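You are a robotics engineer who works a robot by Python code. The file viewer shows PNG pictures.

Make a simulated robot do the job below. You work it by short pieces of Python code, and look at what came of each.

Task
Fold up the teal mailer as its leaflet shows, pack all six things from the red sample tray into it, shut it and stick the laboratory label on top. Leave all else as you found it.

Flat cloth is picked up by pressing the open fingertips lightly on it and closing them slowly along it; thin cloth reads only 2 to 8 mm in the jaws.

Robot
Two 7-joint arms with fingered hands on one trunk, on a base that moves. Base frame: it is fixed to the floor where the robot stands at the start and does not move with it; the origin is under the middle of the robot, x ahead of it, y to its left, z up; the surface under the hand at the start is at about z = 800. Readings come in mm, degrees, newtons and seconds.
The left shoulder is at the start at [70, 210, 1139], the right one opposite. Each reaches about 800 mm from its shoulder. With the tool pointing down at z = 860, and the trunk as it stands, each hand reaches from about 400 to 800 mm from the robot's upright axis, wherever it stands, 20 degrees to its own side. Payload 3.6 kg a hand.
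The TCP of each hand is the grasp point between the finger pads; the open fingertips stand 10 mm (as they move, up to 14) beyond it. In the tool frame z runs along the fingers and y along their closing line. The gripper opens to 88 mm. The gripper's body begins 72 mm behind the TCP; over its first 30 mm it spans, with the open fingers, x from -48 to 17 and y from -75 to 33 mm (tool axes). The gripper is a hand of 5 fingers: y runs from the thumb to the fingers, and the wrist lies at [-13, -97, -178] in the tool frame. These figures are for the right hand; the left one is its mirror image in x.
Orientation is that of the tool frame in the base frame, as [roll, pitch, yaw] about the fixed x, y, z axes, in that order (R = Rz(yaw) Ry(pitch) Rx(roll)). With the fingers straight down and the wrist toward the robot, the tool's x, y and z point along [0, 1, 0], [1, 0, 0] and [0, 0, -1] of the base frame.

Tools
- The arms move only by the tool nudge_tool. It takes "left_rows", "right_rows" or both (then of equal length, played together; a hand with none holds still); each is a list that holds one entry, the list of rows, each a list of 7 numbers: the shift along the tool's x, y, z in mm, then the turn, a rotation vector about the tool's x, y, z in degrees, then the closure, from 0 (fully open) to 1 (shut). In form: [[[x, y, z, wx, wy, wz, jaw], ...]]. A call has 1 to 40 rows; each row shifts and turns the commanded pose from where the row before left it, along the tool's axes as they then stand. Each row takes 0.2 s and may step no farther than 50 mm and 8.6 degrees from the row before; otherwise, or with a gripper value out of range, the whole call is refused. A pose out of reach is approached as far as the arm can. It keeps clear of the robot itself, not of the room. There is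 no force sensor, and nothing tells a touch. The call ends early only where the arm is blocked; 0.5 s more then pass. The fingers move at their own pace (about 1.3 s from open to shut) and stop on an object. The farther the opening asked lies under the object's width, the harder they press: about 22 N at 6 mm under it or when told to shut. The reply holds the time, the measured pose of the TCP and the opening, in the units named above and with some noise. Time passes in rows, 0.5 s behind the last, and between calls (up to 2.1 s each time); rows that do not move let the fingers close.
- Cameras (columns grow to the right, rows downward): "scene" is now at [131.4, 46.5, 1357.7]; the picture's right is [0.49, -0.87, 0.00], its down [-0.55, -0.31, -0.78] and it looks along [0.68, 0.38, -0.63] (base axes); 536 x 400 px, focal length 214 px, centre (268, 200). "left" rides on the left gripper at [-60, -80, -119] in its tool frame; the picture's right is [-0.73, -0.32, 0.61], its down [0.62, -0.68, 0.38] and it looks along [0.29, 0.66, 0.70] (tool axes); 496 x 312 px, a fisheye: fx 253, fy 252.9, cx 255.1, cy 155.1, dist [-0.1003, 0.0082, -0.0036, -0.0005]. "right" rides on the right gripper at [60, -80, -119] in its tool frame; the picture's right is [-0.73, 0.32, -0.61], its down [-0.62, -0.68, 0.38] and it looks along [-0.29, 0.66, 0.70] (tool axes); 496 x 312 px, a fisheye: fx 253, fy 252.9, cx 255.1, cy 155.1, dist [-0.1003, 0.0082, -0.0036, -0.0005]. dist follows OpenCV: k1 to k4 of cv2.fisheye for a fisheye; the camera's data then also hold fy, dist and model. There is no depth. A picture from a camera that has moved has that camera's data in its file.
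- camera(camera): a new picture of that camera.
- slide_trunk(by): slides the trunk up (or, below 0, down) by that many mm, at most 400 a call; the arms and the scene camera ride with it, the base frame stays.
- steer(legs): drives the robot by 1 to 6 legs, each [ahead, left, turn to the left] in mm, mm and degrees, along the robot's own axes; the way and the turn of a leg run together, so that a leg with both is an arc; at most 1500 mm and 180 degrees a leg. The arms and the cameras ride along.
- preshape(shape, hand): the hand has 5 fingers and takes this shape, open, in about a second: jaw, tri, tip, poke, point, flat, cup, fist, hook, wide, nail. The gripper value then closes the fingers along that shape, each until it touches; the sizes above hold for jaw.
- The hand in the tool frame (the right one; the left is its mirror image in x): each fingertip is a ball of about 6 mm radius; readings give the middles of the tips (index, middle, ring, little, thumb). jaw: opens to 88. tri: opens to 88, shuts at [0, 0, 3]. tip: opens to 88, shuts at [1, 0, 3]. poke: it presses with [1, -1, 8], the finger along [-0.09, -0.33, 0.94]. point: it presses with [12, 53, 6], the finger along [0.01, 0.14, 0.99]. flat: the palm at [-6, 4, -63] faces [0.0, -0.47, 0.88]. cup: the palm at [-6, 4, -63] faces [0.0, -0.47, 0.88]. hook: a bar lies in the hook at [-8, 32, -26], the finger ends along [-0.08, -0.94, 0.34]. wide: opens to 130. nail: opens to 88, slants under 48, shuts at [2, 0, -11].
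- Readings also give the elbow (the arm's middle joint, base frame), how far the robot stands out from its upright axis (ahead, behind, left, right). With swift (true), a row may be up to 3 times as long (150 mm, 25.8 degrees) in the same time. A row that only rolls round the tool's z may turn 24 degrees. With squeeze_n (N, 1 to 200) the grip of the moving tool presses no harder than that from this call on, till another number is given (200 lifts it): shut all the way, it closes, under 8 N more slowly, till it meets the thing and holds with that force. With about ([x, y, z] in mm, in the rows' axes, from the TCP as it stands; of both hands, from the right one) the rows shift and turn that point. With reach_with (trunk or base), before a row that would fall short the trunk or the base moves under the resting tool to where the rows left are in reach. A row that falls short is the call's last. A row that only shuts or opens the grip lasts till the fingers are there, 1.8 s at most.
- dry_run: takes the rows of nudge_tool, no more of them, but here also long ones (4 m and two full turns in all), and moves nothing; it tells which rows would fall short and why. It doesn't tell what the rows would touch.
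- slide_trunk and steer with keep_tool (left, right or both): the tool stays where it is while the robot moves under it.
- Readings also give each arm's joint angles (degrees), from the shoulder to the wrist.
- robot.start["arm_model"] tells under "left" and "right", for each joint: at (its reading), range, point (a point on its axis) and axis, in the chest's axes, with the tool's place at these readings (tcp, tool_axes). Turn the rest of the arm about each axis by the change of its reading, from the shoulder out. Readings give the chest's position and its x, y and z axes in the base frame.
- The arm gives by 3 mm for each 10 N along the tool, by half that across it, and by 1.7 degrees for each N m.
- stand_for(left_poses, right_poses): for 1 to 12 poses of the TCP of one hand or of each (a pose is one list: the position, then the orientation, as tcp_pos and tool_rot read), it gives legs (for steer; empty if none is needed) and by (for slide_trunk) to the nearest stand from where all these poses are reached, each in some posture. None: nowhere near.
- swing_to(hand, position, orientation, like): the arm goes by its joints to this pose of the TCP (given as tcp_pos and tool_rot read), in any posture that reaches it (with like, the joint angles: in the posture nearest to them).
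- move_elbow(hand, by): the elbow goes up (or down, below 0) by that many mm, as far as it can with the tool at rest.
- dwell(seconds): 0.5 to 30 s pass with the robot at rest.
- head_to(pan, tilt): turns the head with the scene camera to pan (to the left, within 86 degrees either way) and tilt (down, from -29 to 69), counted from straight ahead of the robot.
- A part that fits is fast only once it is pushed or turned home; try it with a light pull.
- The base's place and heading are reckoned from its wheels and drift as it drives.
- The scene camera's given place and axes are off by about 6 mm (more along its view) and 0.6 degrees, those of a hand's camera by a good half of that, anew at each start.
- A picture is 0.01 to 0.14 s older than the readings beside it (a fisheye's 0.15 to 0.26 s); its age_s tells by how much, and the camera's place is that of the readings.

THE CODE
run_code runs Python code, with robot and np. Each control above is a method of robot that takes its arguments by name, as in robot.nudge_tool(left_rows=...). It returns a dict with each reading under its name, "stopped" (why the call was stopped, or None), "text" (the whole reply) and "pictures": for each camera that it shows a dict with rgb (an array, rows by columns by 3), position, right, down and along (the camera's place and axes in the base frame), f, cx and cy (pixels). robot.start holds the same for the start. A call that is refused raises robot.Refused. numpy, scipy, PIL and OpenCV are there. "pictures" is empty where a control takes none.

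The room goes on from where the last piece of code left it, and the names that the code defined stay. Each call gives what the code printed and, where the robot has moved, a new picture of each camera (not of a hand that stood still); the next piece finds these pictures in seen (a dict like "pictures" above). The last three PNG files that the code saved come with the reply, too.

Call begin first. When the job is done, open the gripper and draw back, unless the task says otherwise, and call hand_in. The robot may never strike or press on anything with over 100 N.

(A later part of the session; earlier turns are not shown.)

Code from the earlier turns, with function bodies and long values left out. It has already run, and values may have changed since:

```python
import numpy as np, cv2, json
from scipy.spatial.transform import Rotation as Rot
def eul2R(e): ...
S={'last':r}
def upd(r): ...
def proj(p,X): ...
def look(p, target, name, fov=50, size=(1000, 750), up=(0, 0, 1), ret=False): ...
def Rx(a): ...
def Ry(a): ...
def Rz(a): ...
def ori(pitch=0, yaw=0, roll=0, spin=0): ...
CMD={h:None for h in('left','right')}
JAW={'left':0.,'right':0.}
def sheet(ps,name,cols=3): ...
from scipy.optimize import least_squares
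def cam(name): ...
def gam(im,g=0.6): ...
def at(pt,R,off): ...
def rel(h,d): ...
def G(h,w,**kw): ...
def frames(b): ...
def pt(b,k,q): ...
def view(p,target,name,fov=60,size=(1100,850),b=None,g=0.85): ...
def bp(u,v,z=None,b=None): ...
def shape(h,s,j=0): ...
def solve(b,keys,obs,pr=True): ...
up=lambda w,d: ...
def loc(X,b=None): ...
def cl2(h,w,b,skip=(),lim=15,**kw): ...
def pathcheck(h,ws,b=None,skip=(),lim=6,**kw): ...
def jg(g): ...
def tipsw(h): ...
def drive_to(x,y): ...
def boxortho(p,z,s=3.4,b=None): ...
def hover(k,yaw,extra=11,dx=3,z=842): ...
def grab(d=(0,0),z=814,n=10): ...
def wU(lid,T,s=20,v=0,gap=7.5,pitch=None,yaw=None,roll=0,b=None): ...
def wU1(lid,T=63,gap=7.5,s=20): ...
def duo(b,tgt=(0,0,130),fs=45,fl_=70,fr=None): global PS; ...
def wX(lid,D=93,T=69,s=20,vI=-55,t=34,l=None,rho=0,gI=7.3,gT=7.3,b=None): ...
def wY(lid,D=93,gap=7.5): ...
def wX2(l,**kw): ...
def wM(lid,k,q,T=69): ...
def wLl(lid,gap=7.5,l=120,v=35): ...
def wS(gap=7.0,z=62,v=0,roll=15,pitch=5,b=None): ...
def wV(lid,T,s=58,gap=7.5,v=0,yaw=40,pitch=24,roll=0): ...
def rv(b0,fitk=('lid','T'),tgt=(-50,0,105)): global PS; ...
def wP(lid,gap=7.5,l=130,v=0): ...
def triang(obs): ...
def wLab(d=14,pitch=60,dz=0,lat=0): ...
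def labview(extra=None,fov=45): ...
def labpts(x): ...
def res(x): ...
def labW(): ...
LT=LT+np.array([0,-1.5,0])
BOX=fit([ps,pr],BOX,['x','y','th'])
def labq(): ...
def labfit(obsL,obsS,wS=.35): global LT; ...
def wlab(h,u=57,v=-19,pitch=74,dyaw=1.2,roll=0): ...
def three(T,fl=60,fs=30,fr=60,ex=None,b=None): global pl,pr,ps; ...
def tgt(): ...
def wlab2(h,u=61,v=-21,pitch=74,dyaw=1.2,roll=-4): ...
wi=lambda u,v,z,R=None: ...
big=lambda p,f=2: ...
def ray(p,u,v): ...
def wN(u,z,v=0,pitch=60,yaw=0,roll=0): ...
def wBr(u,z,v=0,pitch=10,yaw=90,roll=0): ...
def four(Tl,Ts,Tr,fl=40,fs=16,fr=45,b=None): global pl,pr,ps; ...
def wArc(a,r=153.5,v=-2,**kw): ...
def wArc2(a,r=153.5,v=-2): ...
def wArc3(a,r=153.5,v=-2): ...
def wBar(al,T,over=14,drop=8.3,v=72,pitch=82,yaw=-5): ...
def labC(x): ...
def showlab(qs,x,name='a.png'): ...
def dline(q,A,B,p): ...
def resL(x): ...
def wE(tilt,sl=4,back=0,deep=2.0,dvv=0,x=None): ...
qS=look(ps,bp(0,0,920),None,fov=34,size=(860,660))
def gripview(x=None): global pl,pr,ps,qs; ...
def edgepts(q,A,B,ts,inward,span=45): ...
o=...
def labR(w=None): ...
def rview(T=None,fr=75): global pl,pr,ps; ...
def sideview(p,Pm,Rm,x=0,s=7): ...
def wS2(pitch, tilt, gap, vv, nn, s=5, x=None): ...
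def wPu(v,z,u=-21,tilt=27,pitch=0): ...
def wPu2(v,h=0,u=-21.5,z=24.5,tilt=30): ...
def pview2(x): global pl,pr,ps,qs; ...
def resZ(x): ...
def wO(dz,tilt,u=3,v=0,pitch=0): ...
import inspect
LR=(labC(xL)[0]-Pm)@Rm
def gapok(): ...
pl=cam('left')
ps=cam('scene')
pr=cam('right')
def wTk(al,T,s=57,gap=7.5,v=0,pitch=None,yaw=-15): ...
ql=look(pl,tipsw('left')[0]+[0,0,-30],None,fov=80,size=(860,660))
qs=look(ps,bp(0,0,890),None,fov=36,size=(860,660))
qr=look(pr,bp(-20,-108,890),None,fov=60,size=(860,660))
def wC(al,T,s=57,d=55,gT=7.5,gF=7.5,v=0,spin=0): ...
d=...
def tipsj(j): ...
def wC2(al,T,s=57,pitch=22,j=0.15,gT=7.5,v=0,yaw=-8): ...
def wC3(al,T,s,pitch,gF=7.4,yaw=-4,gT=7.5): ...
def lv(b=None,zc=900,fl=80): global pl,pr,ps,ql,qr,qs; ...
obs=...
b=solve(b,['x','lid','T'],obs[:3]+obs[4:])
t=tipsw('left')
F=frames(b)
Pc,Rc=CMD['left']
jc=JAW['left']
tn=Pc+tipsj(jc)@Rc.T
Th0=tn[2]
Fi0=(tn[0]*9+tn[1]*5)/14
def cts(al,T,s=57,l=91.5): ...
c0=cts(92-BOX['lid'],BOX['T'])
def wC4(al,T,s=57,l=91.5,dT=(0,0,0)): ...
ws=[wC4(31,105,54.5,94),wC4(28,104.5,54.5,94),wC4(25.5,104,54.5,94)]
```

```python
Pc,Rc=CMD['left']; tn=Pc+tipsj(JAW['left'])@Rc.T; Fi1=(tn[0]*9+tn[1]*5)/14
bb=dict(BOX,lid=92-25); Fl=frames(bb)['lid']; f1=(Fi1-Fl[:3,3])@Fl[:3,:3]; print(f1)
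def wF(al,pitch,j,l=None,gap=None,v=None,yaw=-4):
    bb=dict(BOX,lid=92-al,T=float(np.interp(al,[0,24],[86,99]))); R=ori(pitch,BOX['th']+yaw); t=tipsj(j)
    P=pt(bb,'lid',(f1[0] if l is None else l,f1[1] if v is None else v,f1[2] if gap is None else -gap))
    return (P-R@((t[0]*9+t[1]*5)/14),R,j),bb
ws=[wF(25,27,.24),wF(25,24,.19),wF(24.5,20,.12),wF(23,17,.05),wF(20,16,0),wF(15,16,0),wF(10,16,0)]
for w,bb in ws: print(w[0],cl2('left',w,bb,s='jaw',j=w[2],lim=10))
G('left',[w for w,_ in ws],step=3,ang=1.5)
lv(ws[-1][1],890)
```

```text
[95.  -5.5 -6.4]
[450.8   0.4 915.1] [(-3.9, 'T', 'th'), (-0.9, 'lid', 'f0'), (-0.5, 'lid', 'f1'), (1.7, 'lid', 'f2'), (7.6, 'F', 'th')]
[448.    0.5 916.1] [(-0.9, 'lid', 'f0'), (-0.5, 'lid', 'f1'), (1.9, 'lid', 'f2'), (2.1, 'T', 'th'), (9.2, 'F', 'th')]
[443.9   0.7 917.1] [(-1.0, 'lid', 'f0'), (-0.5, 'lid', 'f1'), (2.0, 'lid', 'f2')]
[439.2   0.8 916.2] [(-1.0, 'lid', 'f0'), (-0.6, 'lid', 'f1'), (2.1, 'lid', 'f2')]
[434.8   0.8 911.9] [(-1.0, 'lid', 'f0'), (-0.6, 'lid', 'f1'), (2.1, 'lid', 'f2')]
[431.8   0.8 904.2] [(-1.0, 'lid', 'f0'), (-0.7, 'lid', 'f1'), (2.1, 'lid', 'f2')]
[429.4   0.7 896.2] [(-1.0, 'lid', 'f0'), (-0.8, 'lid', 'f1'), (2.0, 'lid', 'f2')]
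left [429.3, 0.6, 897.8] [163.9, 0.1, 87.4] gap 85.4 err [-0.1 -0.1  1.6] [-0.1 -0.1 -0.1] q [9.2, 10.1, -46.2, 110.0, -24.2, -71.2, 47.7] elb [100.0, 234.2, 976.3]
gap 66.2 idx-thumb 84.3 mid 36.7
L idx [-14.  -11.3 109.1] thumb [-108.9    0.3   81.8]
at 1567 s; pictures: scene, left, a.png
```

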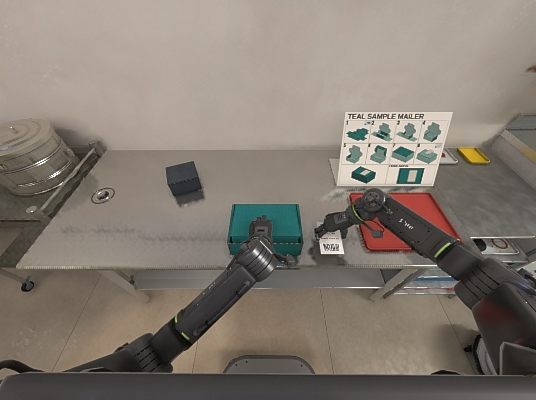

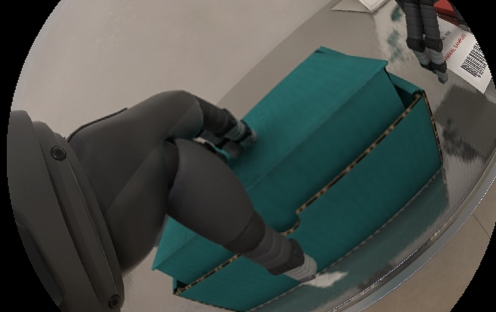

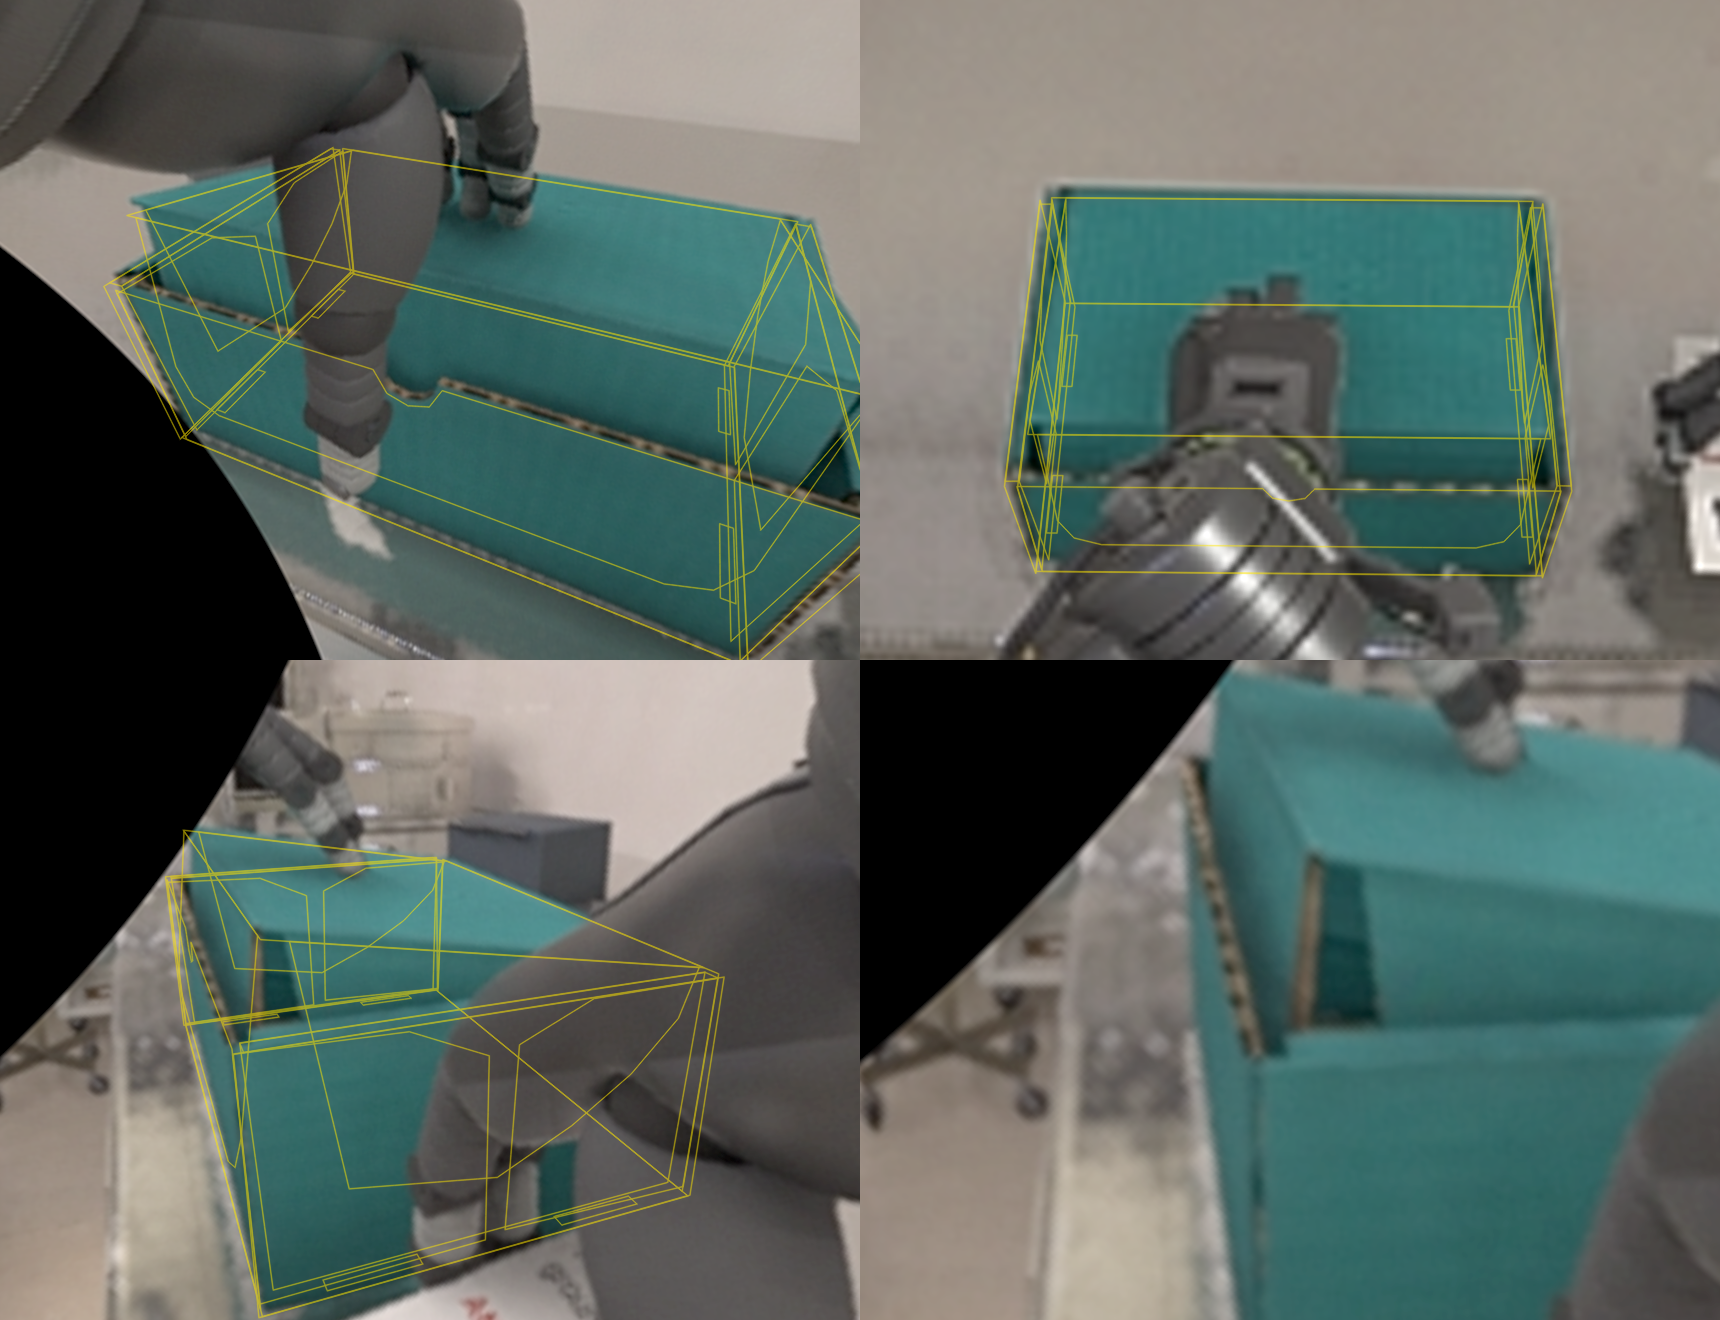

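```python
ws=[wF(6,16,0),wF(2,16,0),wF(-1,16,0),wF(-2.2,16,0)]
G('left',[w for w,_ in ws],step=2,ang=1.5); print(S['last']['left_fingertips'])
lv(dict(BOX,lid=93.5,T=86),880)
```

```text
left [427.0, -0.0, 879.0] [163.7, 0.2, 87.3] gap 85.1 err [ 0.3 -0.6  2.8] [-0.2 -0.3 -0.2] q [8.4, 11.0, -47.2, 107.4, -25.5, -68.0, 50.6] elb [91.1, 238.5, 976.1]
[[-4.9, 42.9, 4.3], [8.9, 50.1, 4.0], [23.7, 49.8, -0.3], [35.4, 47.6, -15.6], [0.6, -50.2, 1.3]]
gap 66.2 idx-thumb 84.3 mid 36.7
L idx [-21.8 -10.8  85.9] thumb [-111.4    1.3   62.7]
at 1571 s; pictures: scene, left, a.png
```

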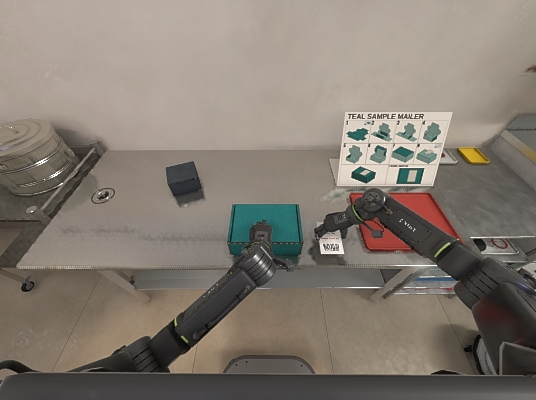

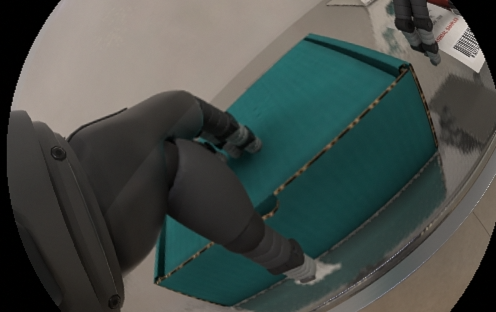

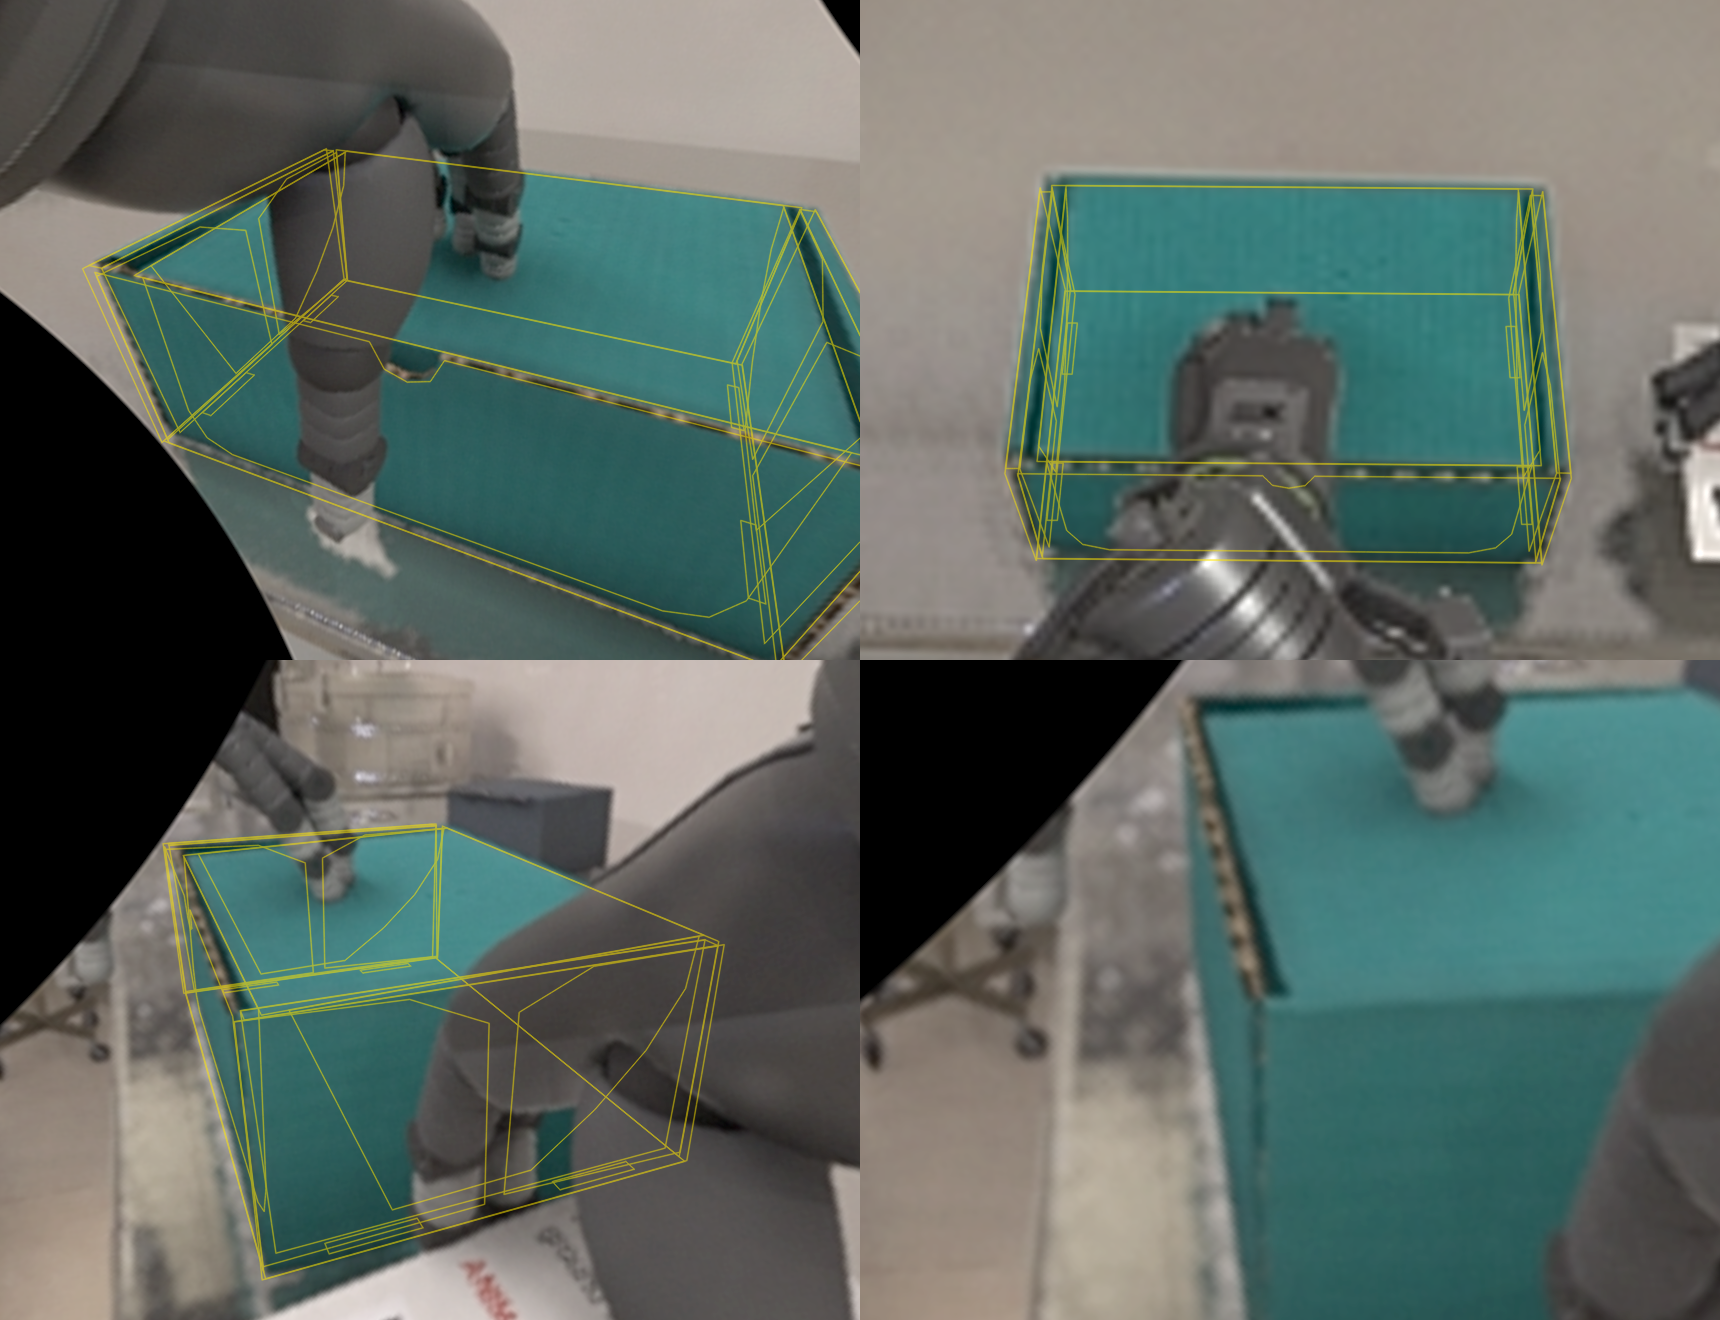

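```python
G('left',[rel('left',(0,0,6))],step=2)
G('left',[rel('left',(-10,0,30)),(CMD['left'][0]+[-70,20,60],ori(40,-8))],step=15,ang=4)
upd(robot.dwell(seconds=1.5))
BOX.update(lid=93.5,T=86)
lv(BOX,870)
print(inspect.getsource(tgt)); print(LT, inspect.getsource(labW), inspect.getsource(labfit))
```

```text
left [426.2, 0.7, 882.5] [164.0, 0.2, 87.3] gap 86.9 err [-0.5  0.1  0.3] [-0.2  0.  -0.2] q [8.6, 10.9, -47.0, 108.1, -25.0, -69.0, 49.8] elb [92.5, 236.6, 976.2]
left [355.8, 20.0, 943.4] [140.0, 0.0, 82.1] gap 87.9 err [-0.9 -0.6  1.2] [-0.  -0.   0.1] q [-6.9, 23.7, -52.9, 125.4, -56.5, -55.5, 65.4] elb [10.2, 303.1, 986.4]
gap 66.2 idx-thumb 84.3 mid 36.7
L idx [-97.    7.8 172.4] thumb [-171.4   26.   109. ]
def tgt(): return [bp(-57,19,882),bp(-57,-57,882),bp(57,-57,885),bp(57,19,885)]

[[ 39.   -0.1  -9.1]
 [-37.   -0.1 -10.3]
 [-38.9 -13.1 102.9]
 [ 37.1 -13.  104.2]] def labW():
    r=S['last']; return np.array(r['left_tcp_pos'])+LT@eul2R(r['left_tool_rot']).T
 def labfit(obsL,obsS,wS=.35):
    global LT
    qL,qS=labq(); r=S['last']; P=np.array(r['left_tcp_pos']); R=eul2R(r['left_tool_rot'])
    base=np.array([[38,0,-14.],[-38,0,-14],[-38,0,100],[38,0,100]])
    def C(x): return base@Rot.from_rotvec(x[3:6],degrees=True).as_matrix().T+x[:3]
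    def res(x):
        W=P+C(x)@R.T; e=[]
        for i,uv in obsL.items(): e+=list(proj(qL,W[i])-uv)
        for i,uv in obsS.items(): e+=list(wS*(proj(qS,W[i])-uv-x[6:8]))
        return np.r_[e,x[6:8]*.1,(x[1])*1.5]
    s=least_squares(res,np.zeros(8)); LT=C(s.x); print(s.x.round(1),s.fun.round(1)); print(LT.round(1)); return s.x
at 1576 s; pictures: scene, left, a.png
```

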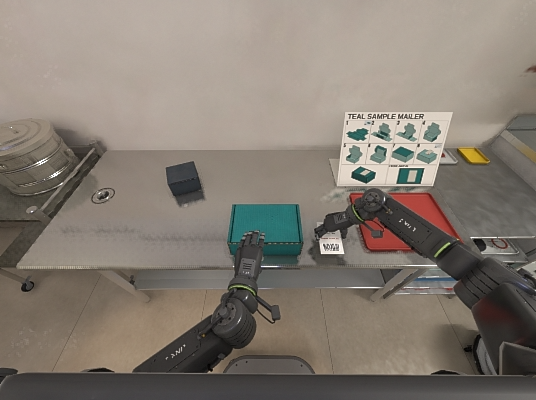

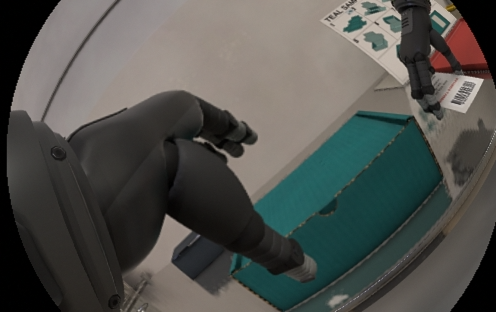

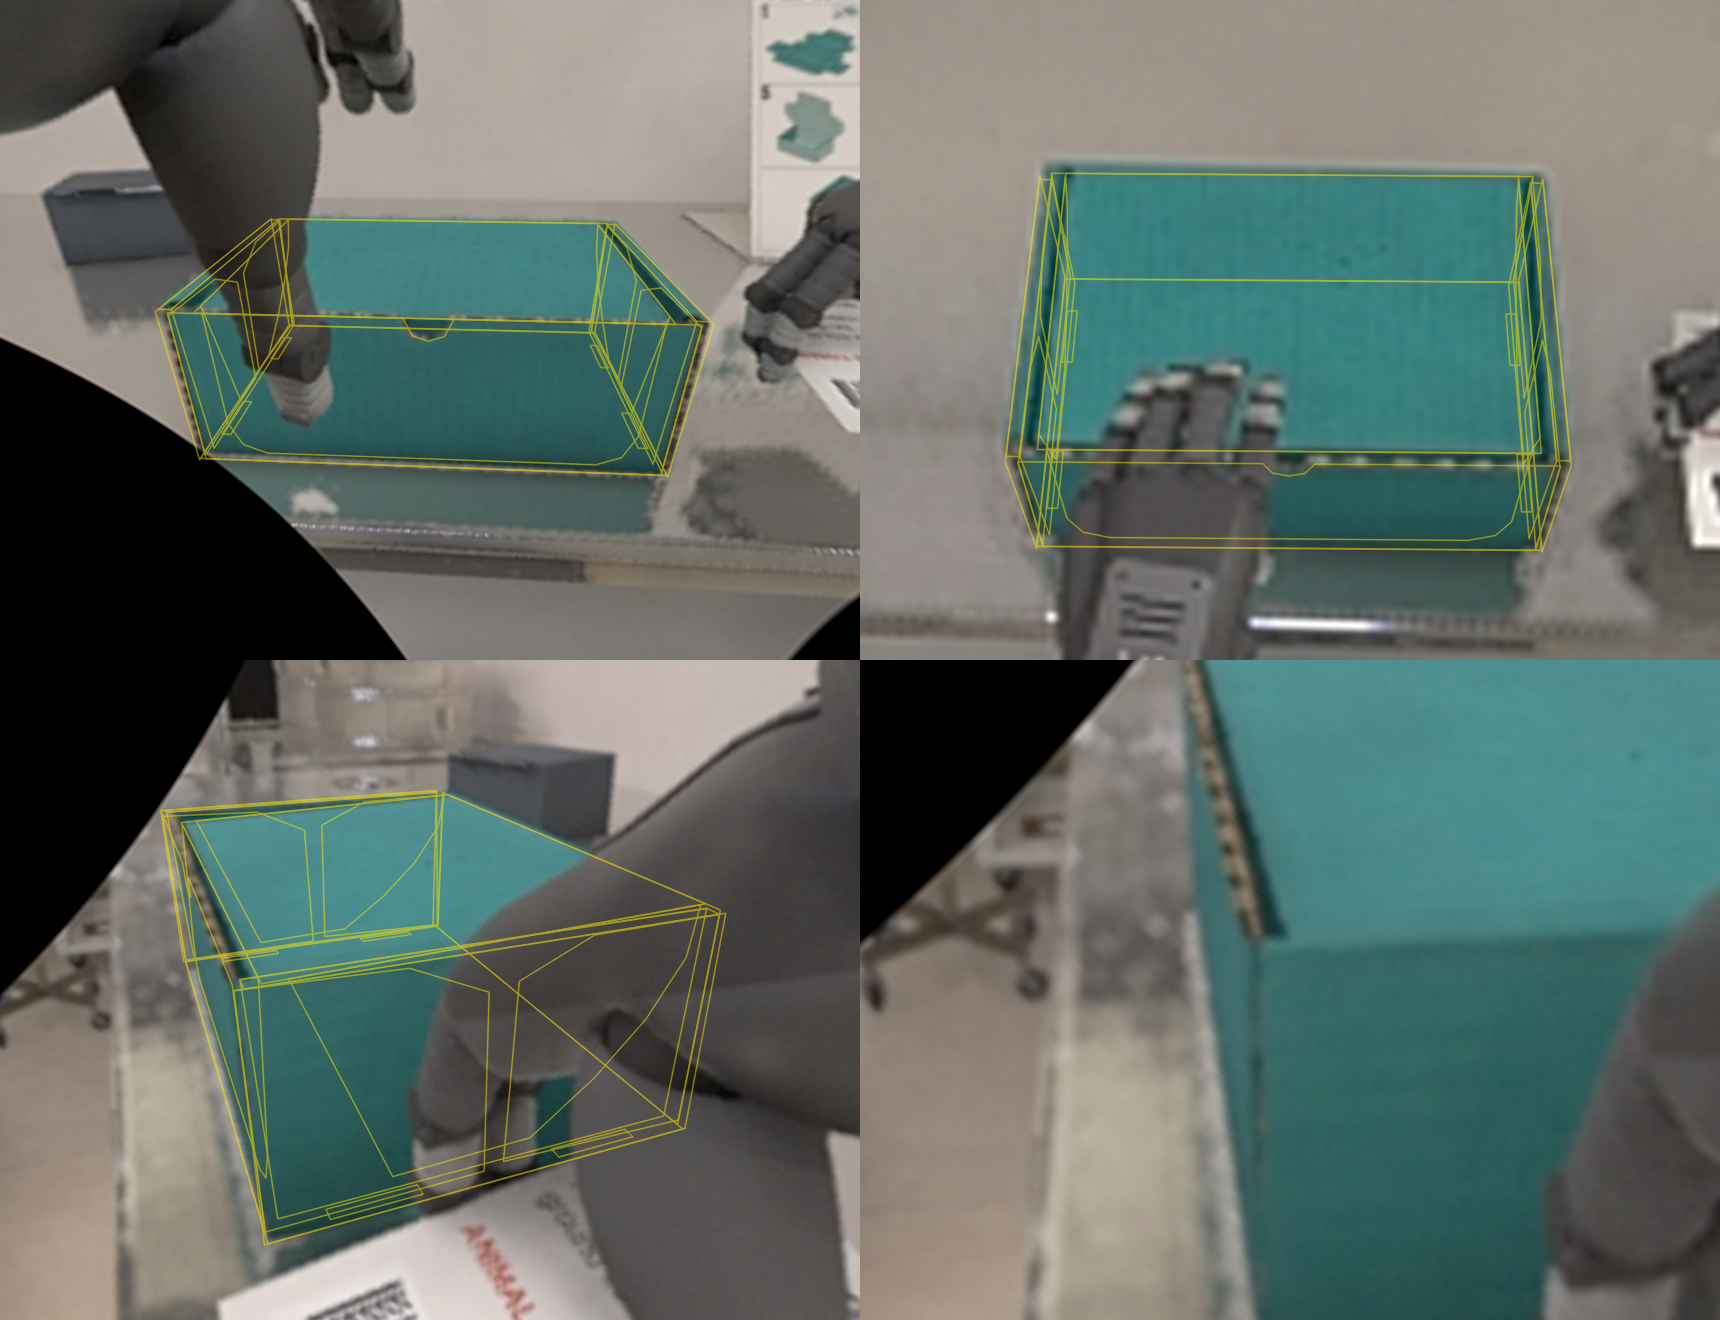

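```python
pr=cam('right'); ps=cam('scene'); pl=cam('left')
qR=look(pr,labR().mean(0),None,fov=80,size=(860,660)); qL=look(pl,labR().mean(0),None,fov=35,size=(860,660))
ims=[]
for q in (qR,qL):
    im=gam(q['rgb'],.75).copy(); cv2.polylines(im,[np.round(proj(q,labR())).astype(np.int32)],True,(255,0,0),1); ims.append(im); print(proj(q,labR()).round(0))
o=np.array(ps['position']); d=ray(ps,(402,173)) if True else None
d=d[1] if isinstance(d,tuple) else d
ims.append(view(ps,o+700*np.array(d)/np.linalg.norm(d),None,fov=20,size=(860,660)))
sheet(ims,'a.png',2)
import glob,os; print(sorted(glob.glob('*.png')))
```

```text
[[194. 337.]
 [316. 563.]
 [663. 323.]
 [496. 196.]]
[[457. 462.]
 [706. 368.]
 [411. 239.]
 [184. 296.]]
Traceback (most recent call last):
  File "code383", line 6, in <module>
    o=np.array(ps['position']); d=ray(ps,(402,173)) if True else None
                                  ~~~^^^^^^^^^^^^^^
TypeError: ray() missing 1 required positional argument: 'v'
at 1576 s; pictures: none, as the robot has not moved
```

```python
d=ray(ps,402,173); d=d[1] if isinstance(d,tuple) else d
o=np.array(ps['position'])
ims.append(view(ps,o+700*np.array(d)/np.linalg.norm(d),None,fov=20,size=(860,660)))
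sheet(ims,'a.png',2)
import glob; print(sorted(glob.glob('*.png')))
```

```text
['a.png', 'b.png', 'c.png']
at 1576 s; pictures: a.png
```

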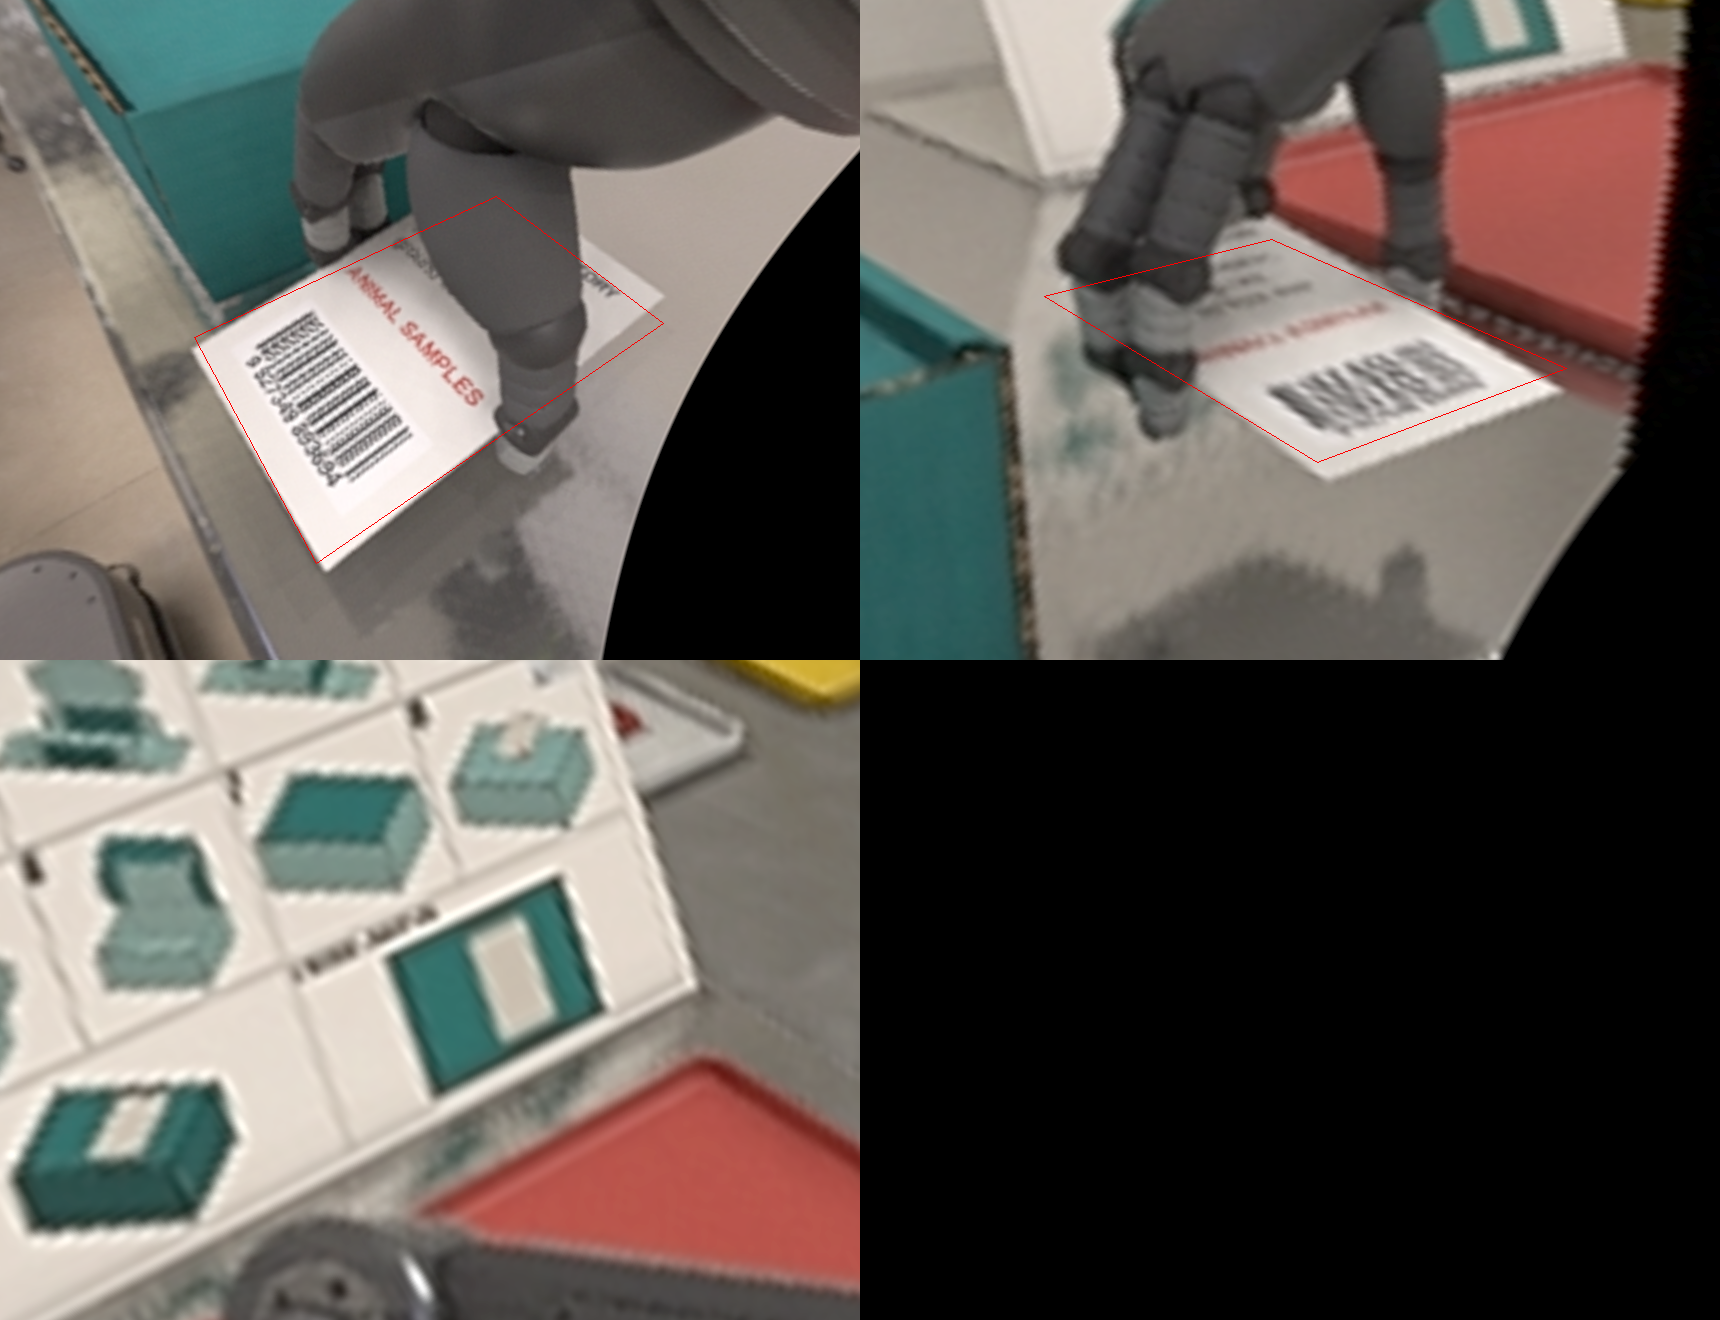

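```python
def fitLR(obs):
    global LR
    r=S['last']; P=np.array(r['right_tcp_pos']); R=eul2R(r['right_tool_rot']); c=LR.mean(0); L0=LR.copy()
    C=lambda x: (L0-c)@Rot.from_rotvec(x[3:],degrees=True).as_matrix().T+c+x[:3]
    def res(x):
        W=P+C(x)@R.T; return np.r_[np.concatenate([w*(proj(q,W[i])-uv) for q,i,uv,w in obs]),x*.3]
    s=least_squares(res,np.zeros(6)); LR=C(s.x); print(s.x.round(1),s.fun.round(1)); print(LR.round(1))
fitLR([(qR,0,(191,349),1),(qR,1,(326,572),1),(qR,2,(664,296),1),(qL,0,(470,479),.4),(qL,1,(706,391),.4)])
print(labR())
def labframe(C):
    ex=C[2:].mean(0)-C[:2].mean(0); ex/=np.linalg.norm(ex); ey=(C[0]+C[3]-C[1]-C[2]); ey-=(ey@ex)*ex; ey/=np.linalg.norm(ey); return C.mean(0),np.stack([ex,ey,np.cross(ex,ey)],1)
def wLab(L,h,tilt,u=57,v=-19,dyaw=0,roll=0):
    # tool pose so that the held label L (tool frame) has its far edge h over the lid, far end down by tilt
    c,F=labframe(L); Rw=Rz(BOX['th']+dyaw)@Ry(tilt)@Rx(roll); R=Rw@F.T
    return at(bp(u,v,885+h),R,L[2:].mean(0))
for t in (0,10,15,20):
    w=wLab(LR,12,t); print(t,w[0],Rot.from_matrix(w[1]).as_euler('xyz',degrees=True).round(0),cl2('right',w,BOX,s='tri',j=.15,lim=30))
```

```text
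[ 1.3  1.1 -2.9 -2.5 -7.4 -2.3] [-0.1  0.6 -0.1  0.2 -0.   0.2 -0.8 -0.4 -1.1 -0.6  0.4  0.3 -0.9 -0.7 -2.2 -0.7]
[[ 58.9  36.8  -1.4]
 [ 56.1 -39.1   1.8]
 [-56.7 -35.6 -14.8]
 [-53.8  40.3 -18.1]]
[[ 401.1 -175.7  845. ]
 [ 403.  -251.6  841.6]
 [ 515.7 -249.5  858.1]
 [ 513.8 -173.6  861.4]]
0 [491.  -15.5 888.8] [-177.   -8.  179.] [(-7.2, 'lid', 'f1'), (-5.0, 'lid', 'f0'), (-1.2, 'lid', 'th'), (24.2, 'lid', 'curl2'), (29.9, 'lid', 'curl3')]
10 [490.5 -15.5 898.9] [-177.  -18.  179.] [(1.1, 'lid', 'f1'), (5.8, 'lid', 'f0'), (9.1, 'lid', 'th'), (28.9, 'lid', 'curl2')]
15 [490.9 -15.5 903.9] [-177.  -23.  179.] [(5.4, 'lid', 'f1'), (11.3, 'lid', 'f0'), (14.3, 'lid', 'th')]
20 [491.7 -15.5 908.9] [-176.  -28.  179.] [(9.7, 'lid', 'f1'), (16.6, 'lid', 'f0'), (19.4, 'lid', 'th')]
at 1576 s; pictures: none, as the robot has not moved
```

```python
import linecache
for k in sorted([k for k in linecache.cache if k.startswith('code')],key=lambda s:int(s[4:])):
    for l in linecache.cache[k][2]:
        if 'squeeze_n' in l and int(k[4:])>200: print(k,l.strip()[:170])
wR=wLab(LR,16,15); wL=wLab(LT,16,15); print(wR[0],wL[0],Rot.from_matrix(wL[1]).as_euler('xyz',degrees=True))
print(cl2('left',wL,BOX,s='tri',j=.62,lim=30,other=wR))
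rr=[up('right',0) if False else rel('right',(0,0,70)),(np.array([480,-150,945.]),wR[1]),(wR[0]+[0,0,25],wR[1]),wR]
G('right',rr,dry=True,step=18,ang=4)
preL=(wL[0]-55*wL[1][:,2],wL[1])
G('left',[preL,wL],dry=True,step=18,ang=4)
```

```text
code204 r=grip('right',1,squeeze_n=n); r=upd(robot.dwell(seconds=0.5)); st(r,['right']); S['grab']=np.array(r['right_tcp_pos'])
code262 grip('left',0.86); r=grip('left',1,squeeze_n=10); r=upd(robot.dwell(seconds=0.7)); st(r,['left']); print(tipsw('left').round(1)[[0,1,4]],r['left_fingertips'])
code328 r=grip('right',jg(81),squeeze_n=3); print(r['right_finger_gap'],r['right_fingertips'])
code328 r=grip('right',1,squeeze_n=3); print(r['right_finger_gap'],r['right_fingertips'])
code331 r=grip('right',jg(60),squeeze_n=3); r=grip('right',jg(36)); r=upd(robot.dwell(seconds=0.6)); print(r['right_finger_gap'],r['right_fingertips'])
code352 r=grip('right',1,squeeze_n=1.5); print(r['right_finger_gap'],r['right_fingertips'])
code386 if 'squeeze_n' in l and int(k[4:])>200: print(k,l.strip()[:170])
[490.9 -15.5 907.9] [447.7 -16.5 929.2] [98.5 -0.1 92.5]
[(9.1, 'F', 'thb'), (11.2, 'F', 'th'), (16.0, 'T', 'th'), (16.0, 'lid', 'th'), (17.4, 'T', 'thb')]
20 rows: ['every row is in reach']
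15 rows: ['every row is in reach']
at 1576 s; pictures: scene
```

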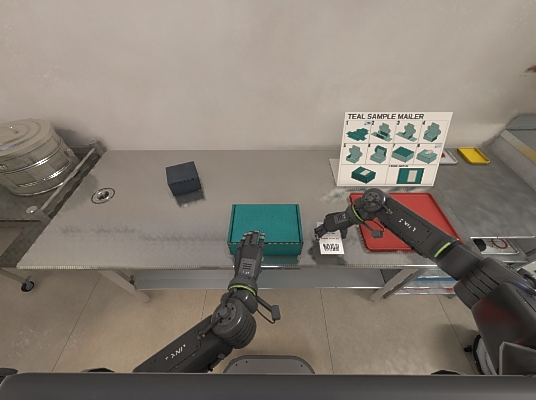

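```python
preL=(wL[0]-75*wL[1][:,2],wL[1])
G('left',[(np.array([335,10,950.]),ori(55,-5))],step=18,ang=4)
shape('left','tri',0.6)
G('left',[preL],step=18,ang=4)
pathcheck('right',rr,s='tri',j=.15,lim=15)
G('right',rr[:3],step=14,ang=3); gapok()
G('right',rr[3:],step=6,ang=3); gapok()
def hv(fl=70,fr=80):
    global pl,ps,pr,qL,qR,qS
    pl=cam('left'); ps=cam('scene'); pr=cam('right'); C=LABW(); T0=C.mean(0)
    qL=look(pl,C[:2].mean(0),None,fov=fl,size=(860,660)); qR=look(pr,T0,None,fov=fr,size=(860,660)); qS=look(ps,bp(0,-10,890),None,fov=24,size=(860,660)); ims=[]
    for q in (qL,qR,qS):
        im=gam(q['rgb'],.75).copy(); cv2.polylines(im,[np.round(proj(q,C)).astype(np.int32)],True,(255,0,0),1); cv2.polylines(im,[np.round(proj(q,np.array(tgt()))).astype(np.int32)],True,(255,255,0),1); ims.append(im)
    ims.append(view(pr,C[:2].mean(0),None,fov=45,size=(860,660),g=.7)); sheet(ims,'a.png',2)
LABW=labR
hv()
```

```text
left [336.0, 10.1, 951.2] [125.3, -0.1, 84.8] gap 87.9 err [1.  0.1 1.2] [ 0.1  0.3 -0.2] q [-11.6, 22.0, -56.8, 118.4, -87.7, -54.5, 86.7] elb [-14.2, 295.5, 984.5]
left tri [[-7.5, 22.4, 2.7], [7.1, 23.8, 3.1], [21.2, -6.0, -46.4], [29.4, -7.0, -52.4], [-0.4, -23.8, 3.4]] None
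left [373.4, -20.8, 940.2] [98.6, -0.2, 92.5] gap 34.6 err [-0.1 -1.1 -0. ] [0.1 0.1 0. ] q [0.4, 9.2, -61.7, 84.3, -120.4, -74.3, 115.4] elb [43.9, 222.3, 969.3]
right path 23 steps; worst [((9.4, 'lid', 'f1'), 22)]
right [490.9, -14.7, 931.9] [-176.6, -23.4, 179.1] gap 66.2 err [ 0.   0.8 -1. ] [-0.   0.1 -0.1] q [73.7, 7.4, -96.0, 39.4, -52.4, 74.3, 119.0] elb [322.9, -230.1, 1190.9]
gap 66.2 idx-thumb 84.3 mid 36.7
right [492.0, -14.4, 908.5] [-176.7, -23.4, 179.1] gap 66.2 err [1.1 1.1 0.6] [ 0.1  0.1 -0.1] q [71.0, 3.2, -95.8, 30.5, -52.3, 75.5, 114.0] elb [318.9, -208.6, 1176.0]
gap 66.2 idx-thumb 84.3 mid 36.7
at 1589 s; pictures: scene, right, left, a.png
```

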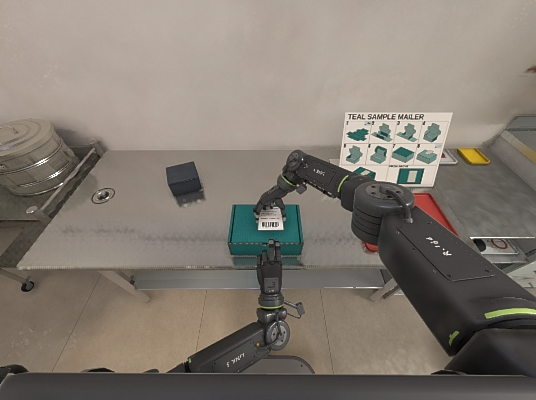

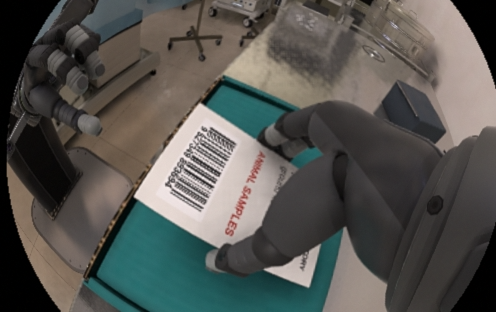

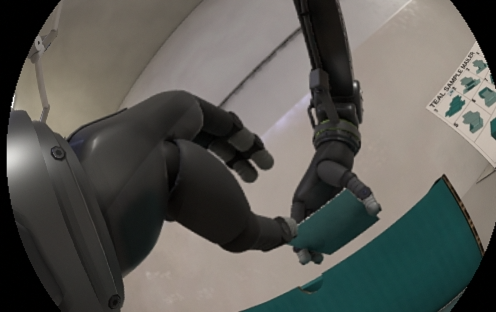

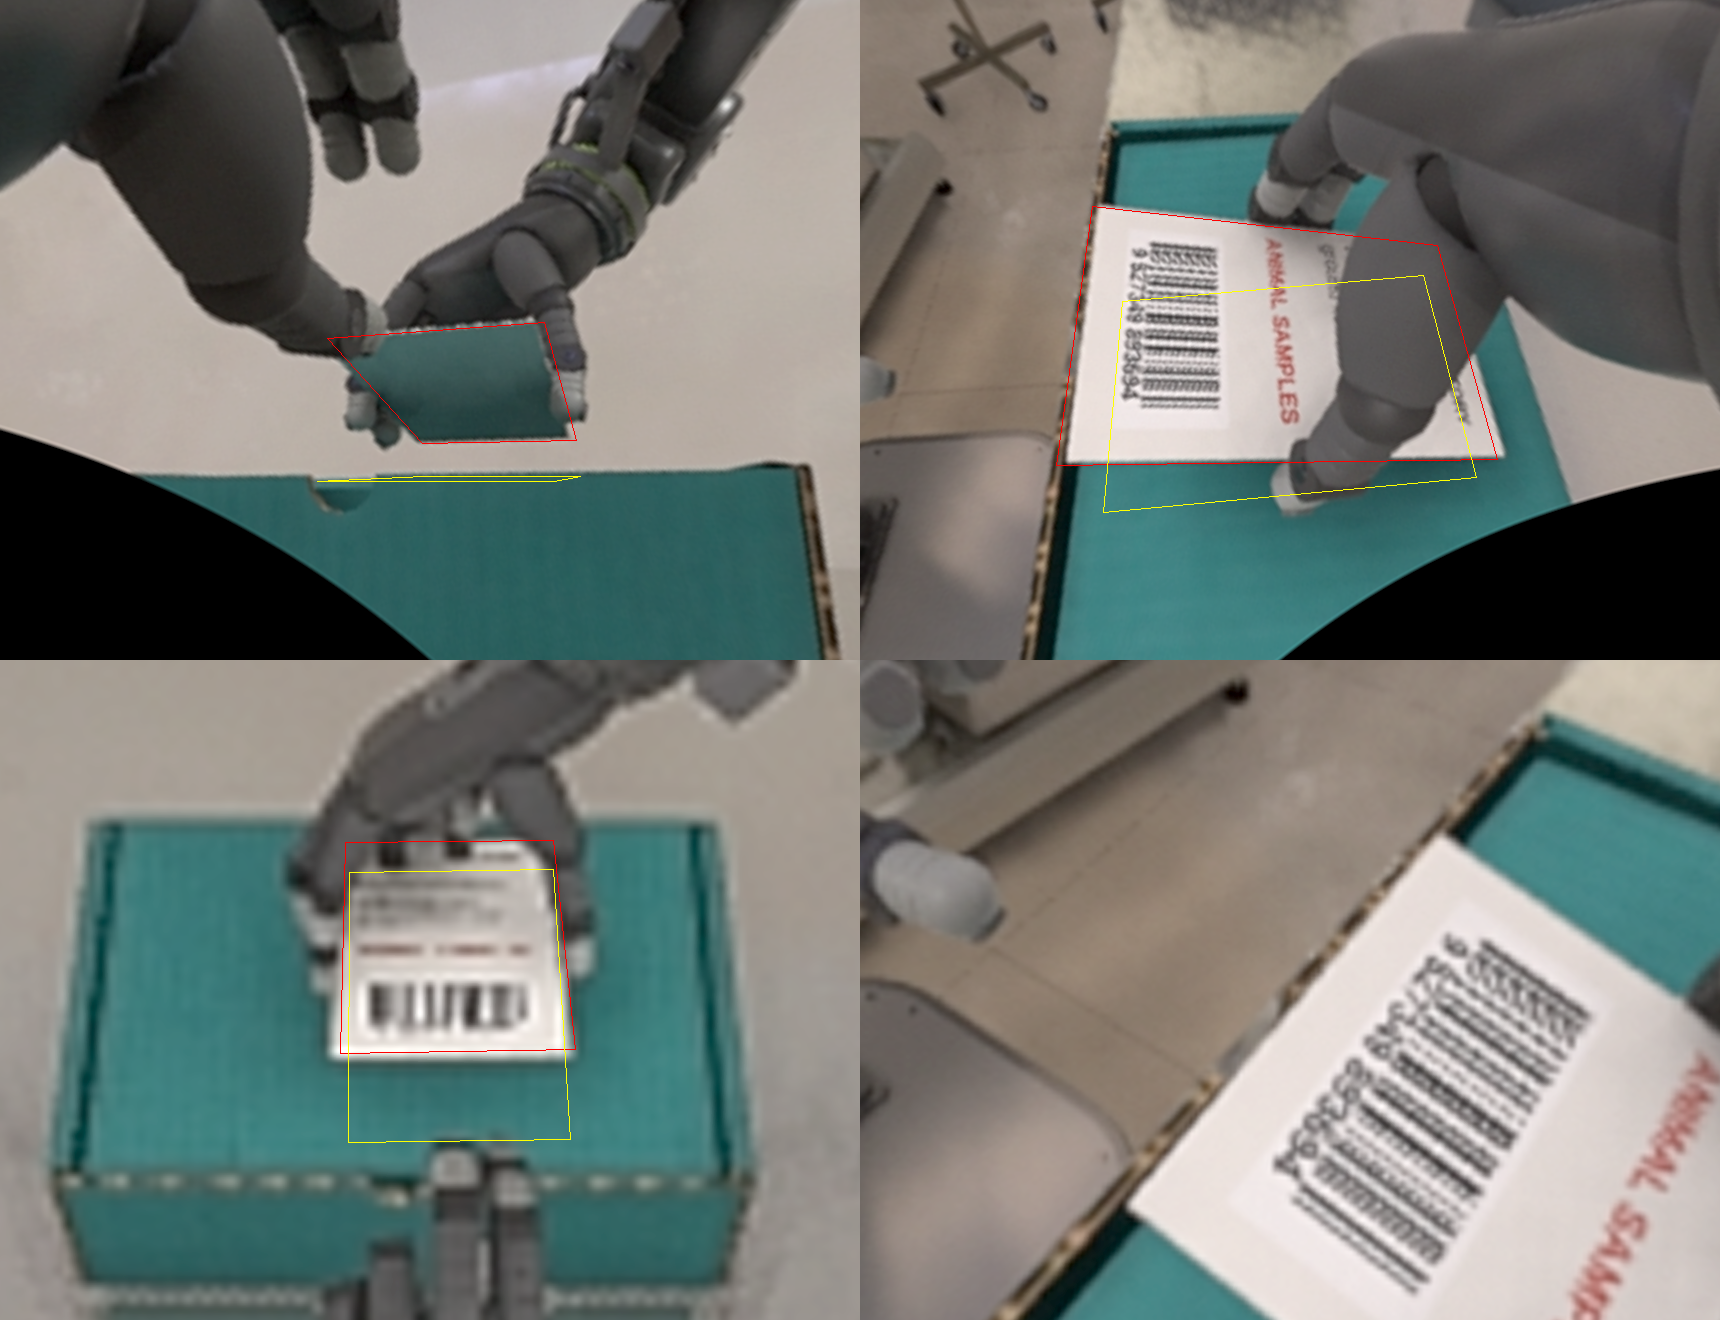

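```python
C=labR(); c,F=labframe(C); cL,FL=labframe(LT); RL=F@FL.T; PL=c-RL@cL
print(PL,wL[0])
G('left',[(PL-35*RL[:,2],RL)],step=10); G('left',[(PL,RL)],step=5)
t=tipsw('left'); print('left tips in label frame',((t[[0,1,4]]-c)@F).round(1)); gapok()
hv(60)
```

```text
[448.8 -15.3 929.8] [447.7 -16.5 929.2]
left [414.3, -18.7, 932.7] [98.8, -0.1, 92.5] gap 34.6 err [ 0.1 -1.9 -2.3] [-0.1  0.2  0.2] q [5.4, 7.4, -60.1, 78.2, -118.3, -72.8, 118.7] elb [71.3, 215.6, 974.5]
left [449.2, -15.8, 928.6] [98.8, -0.1, 92.5] gap 34.6 err [ 0.4 -0.5 -1.2] [-0.1  0.2  0.2] q [9.8, 5.6, -59.0, 72.0, -116.9, -71.9, 122.1] elb [98.8, 204.9, 975.6]
left tips in label frame [[-46.3  -8.7  22.7]
 [-46.3   5.9  24.1]
 [-40.7  -1.7 -23.2]]
gap 66.2 idx-thumb 84.3 mid 36.7
at 1593 s; pictures: scene, left, a.png
```

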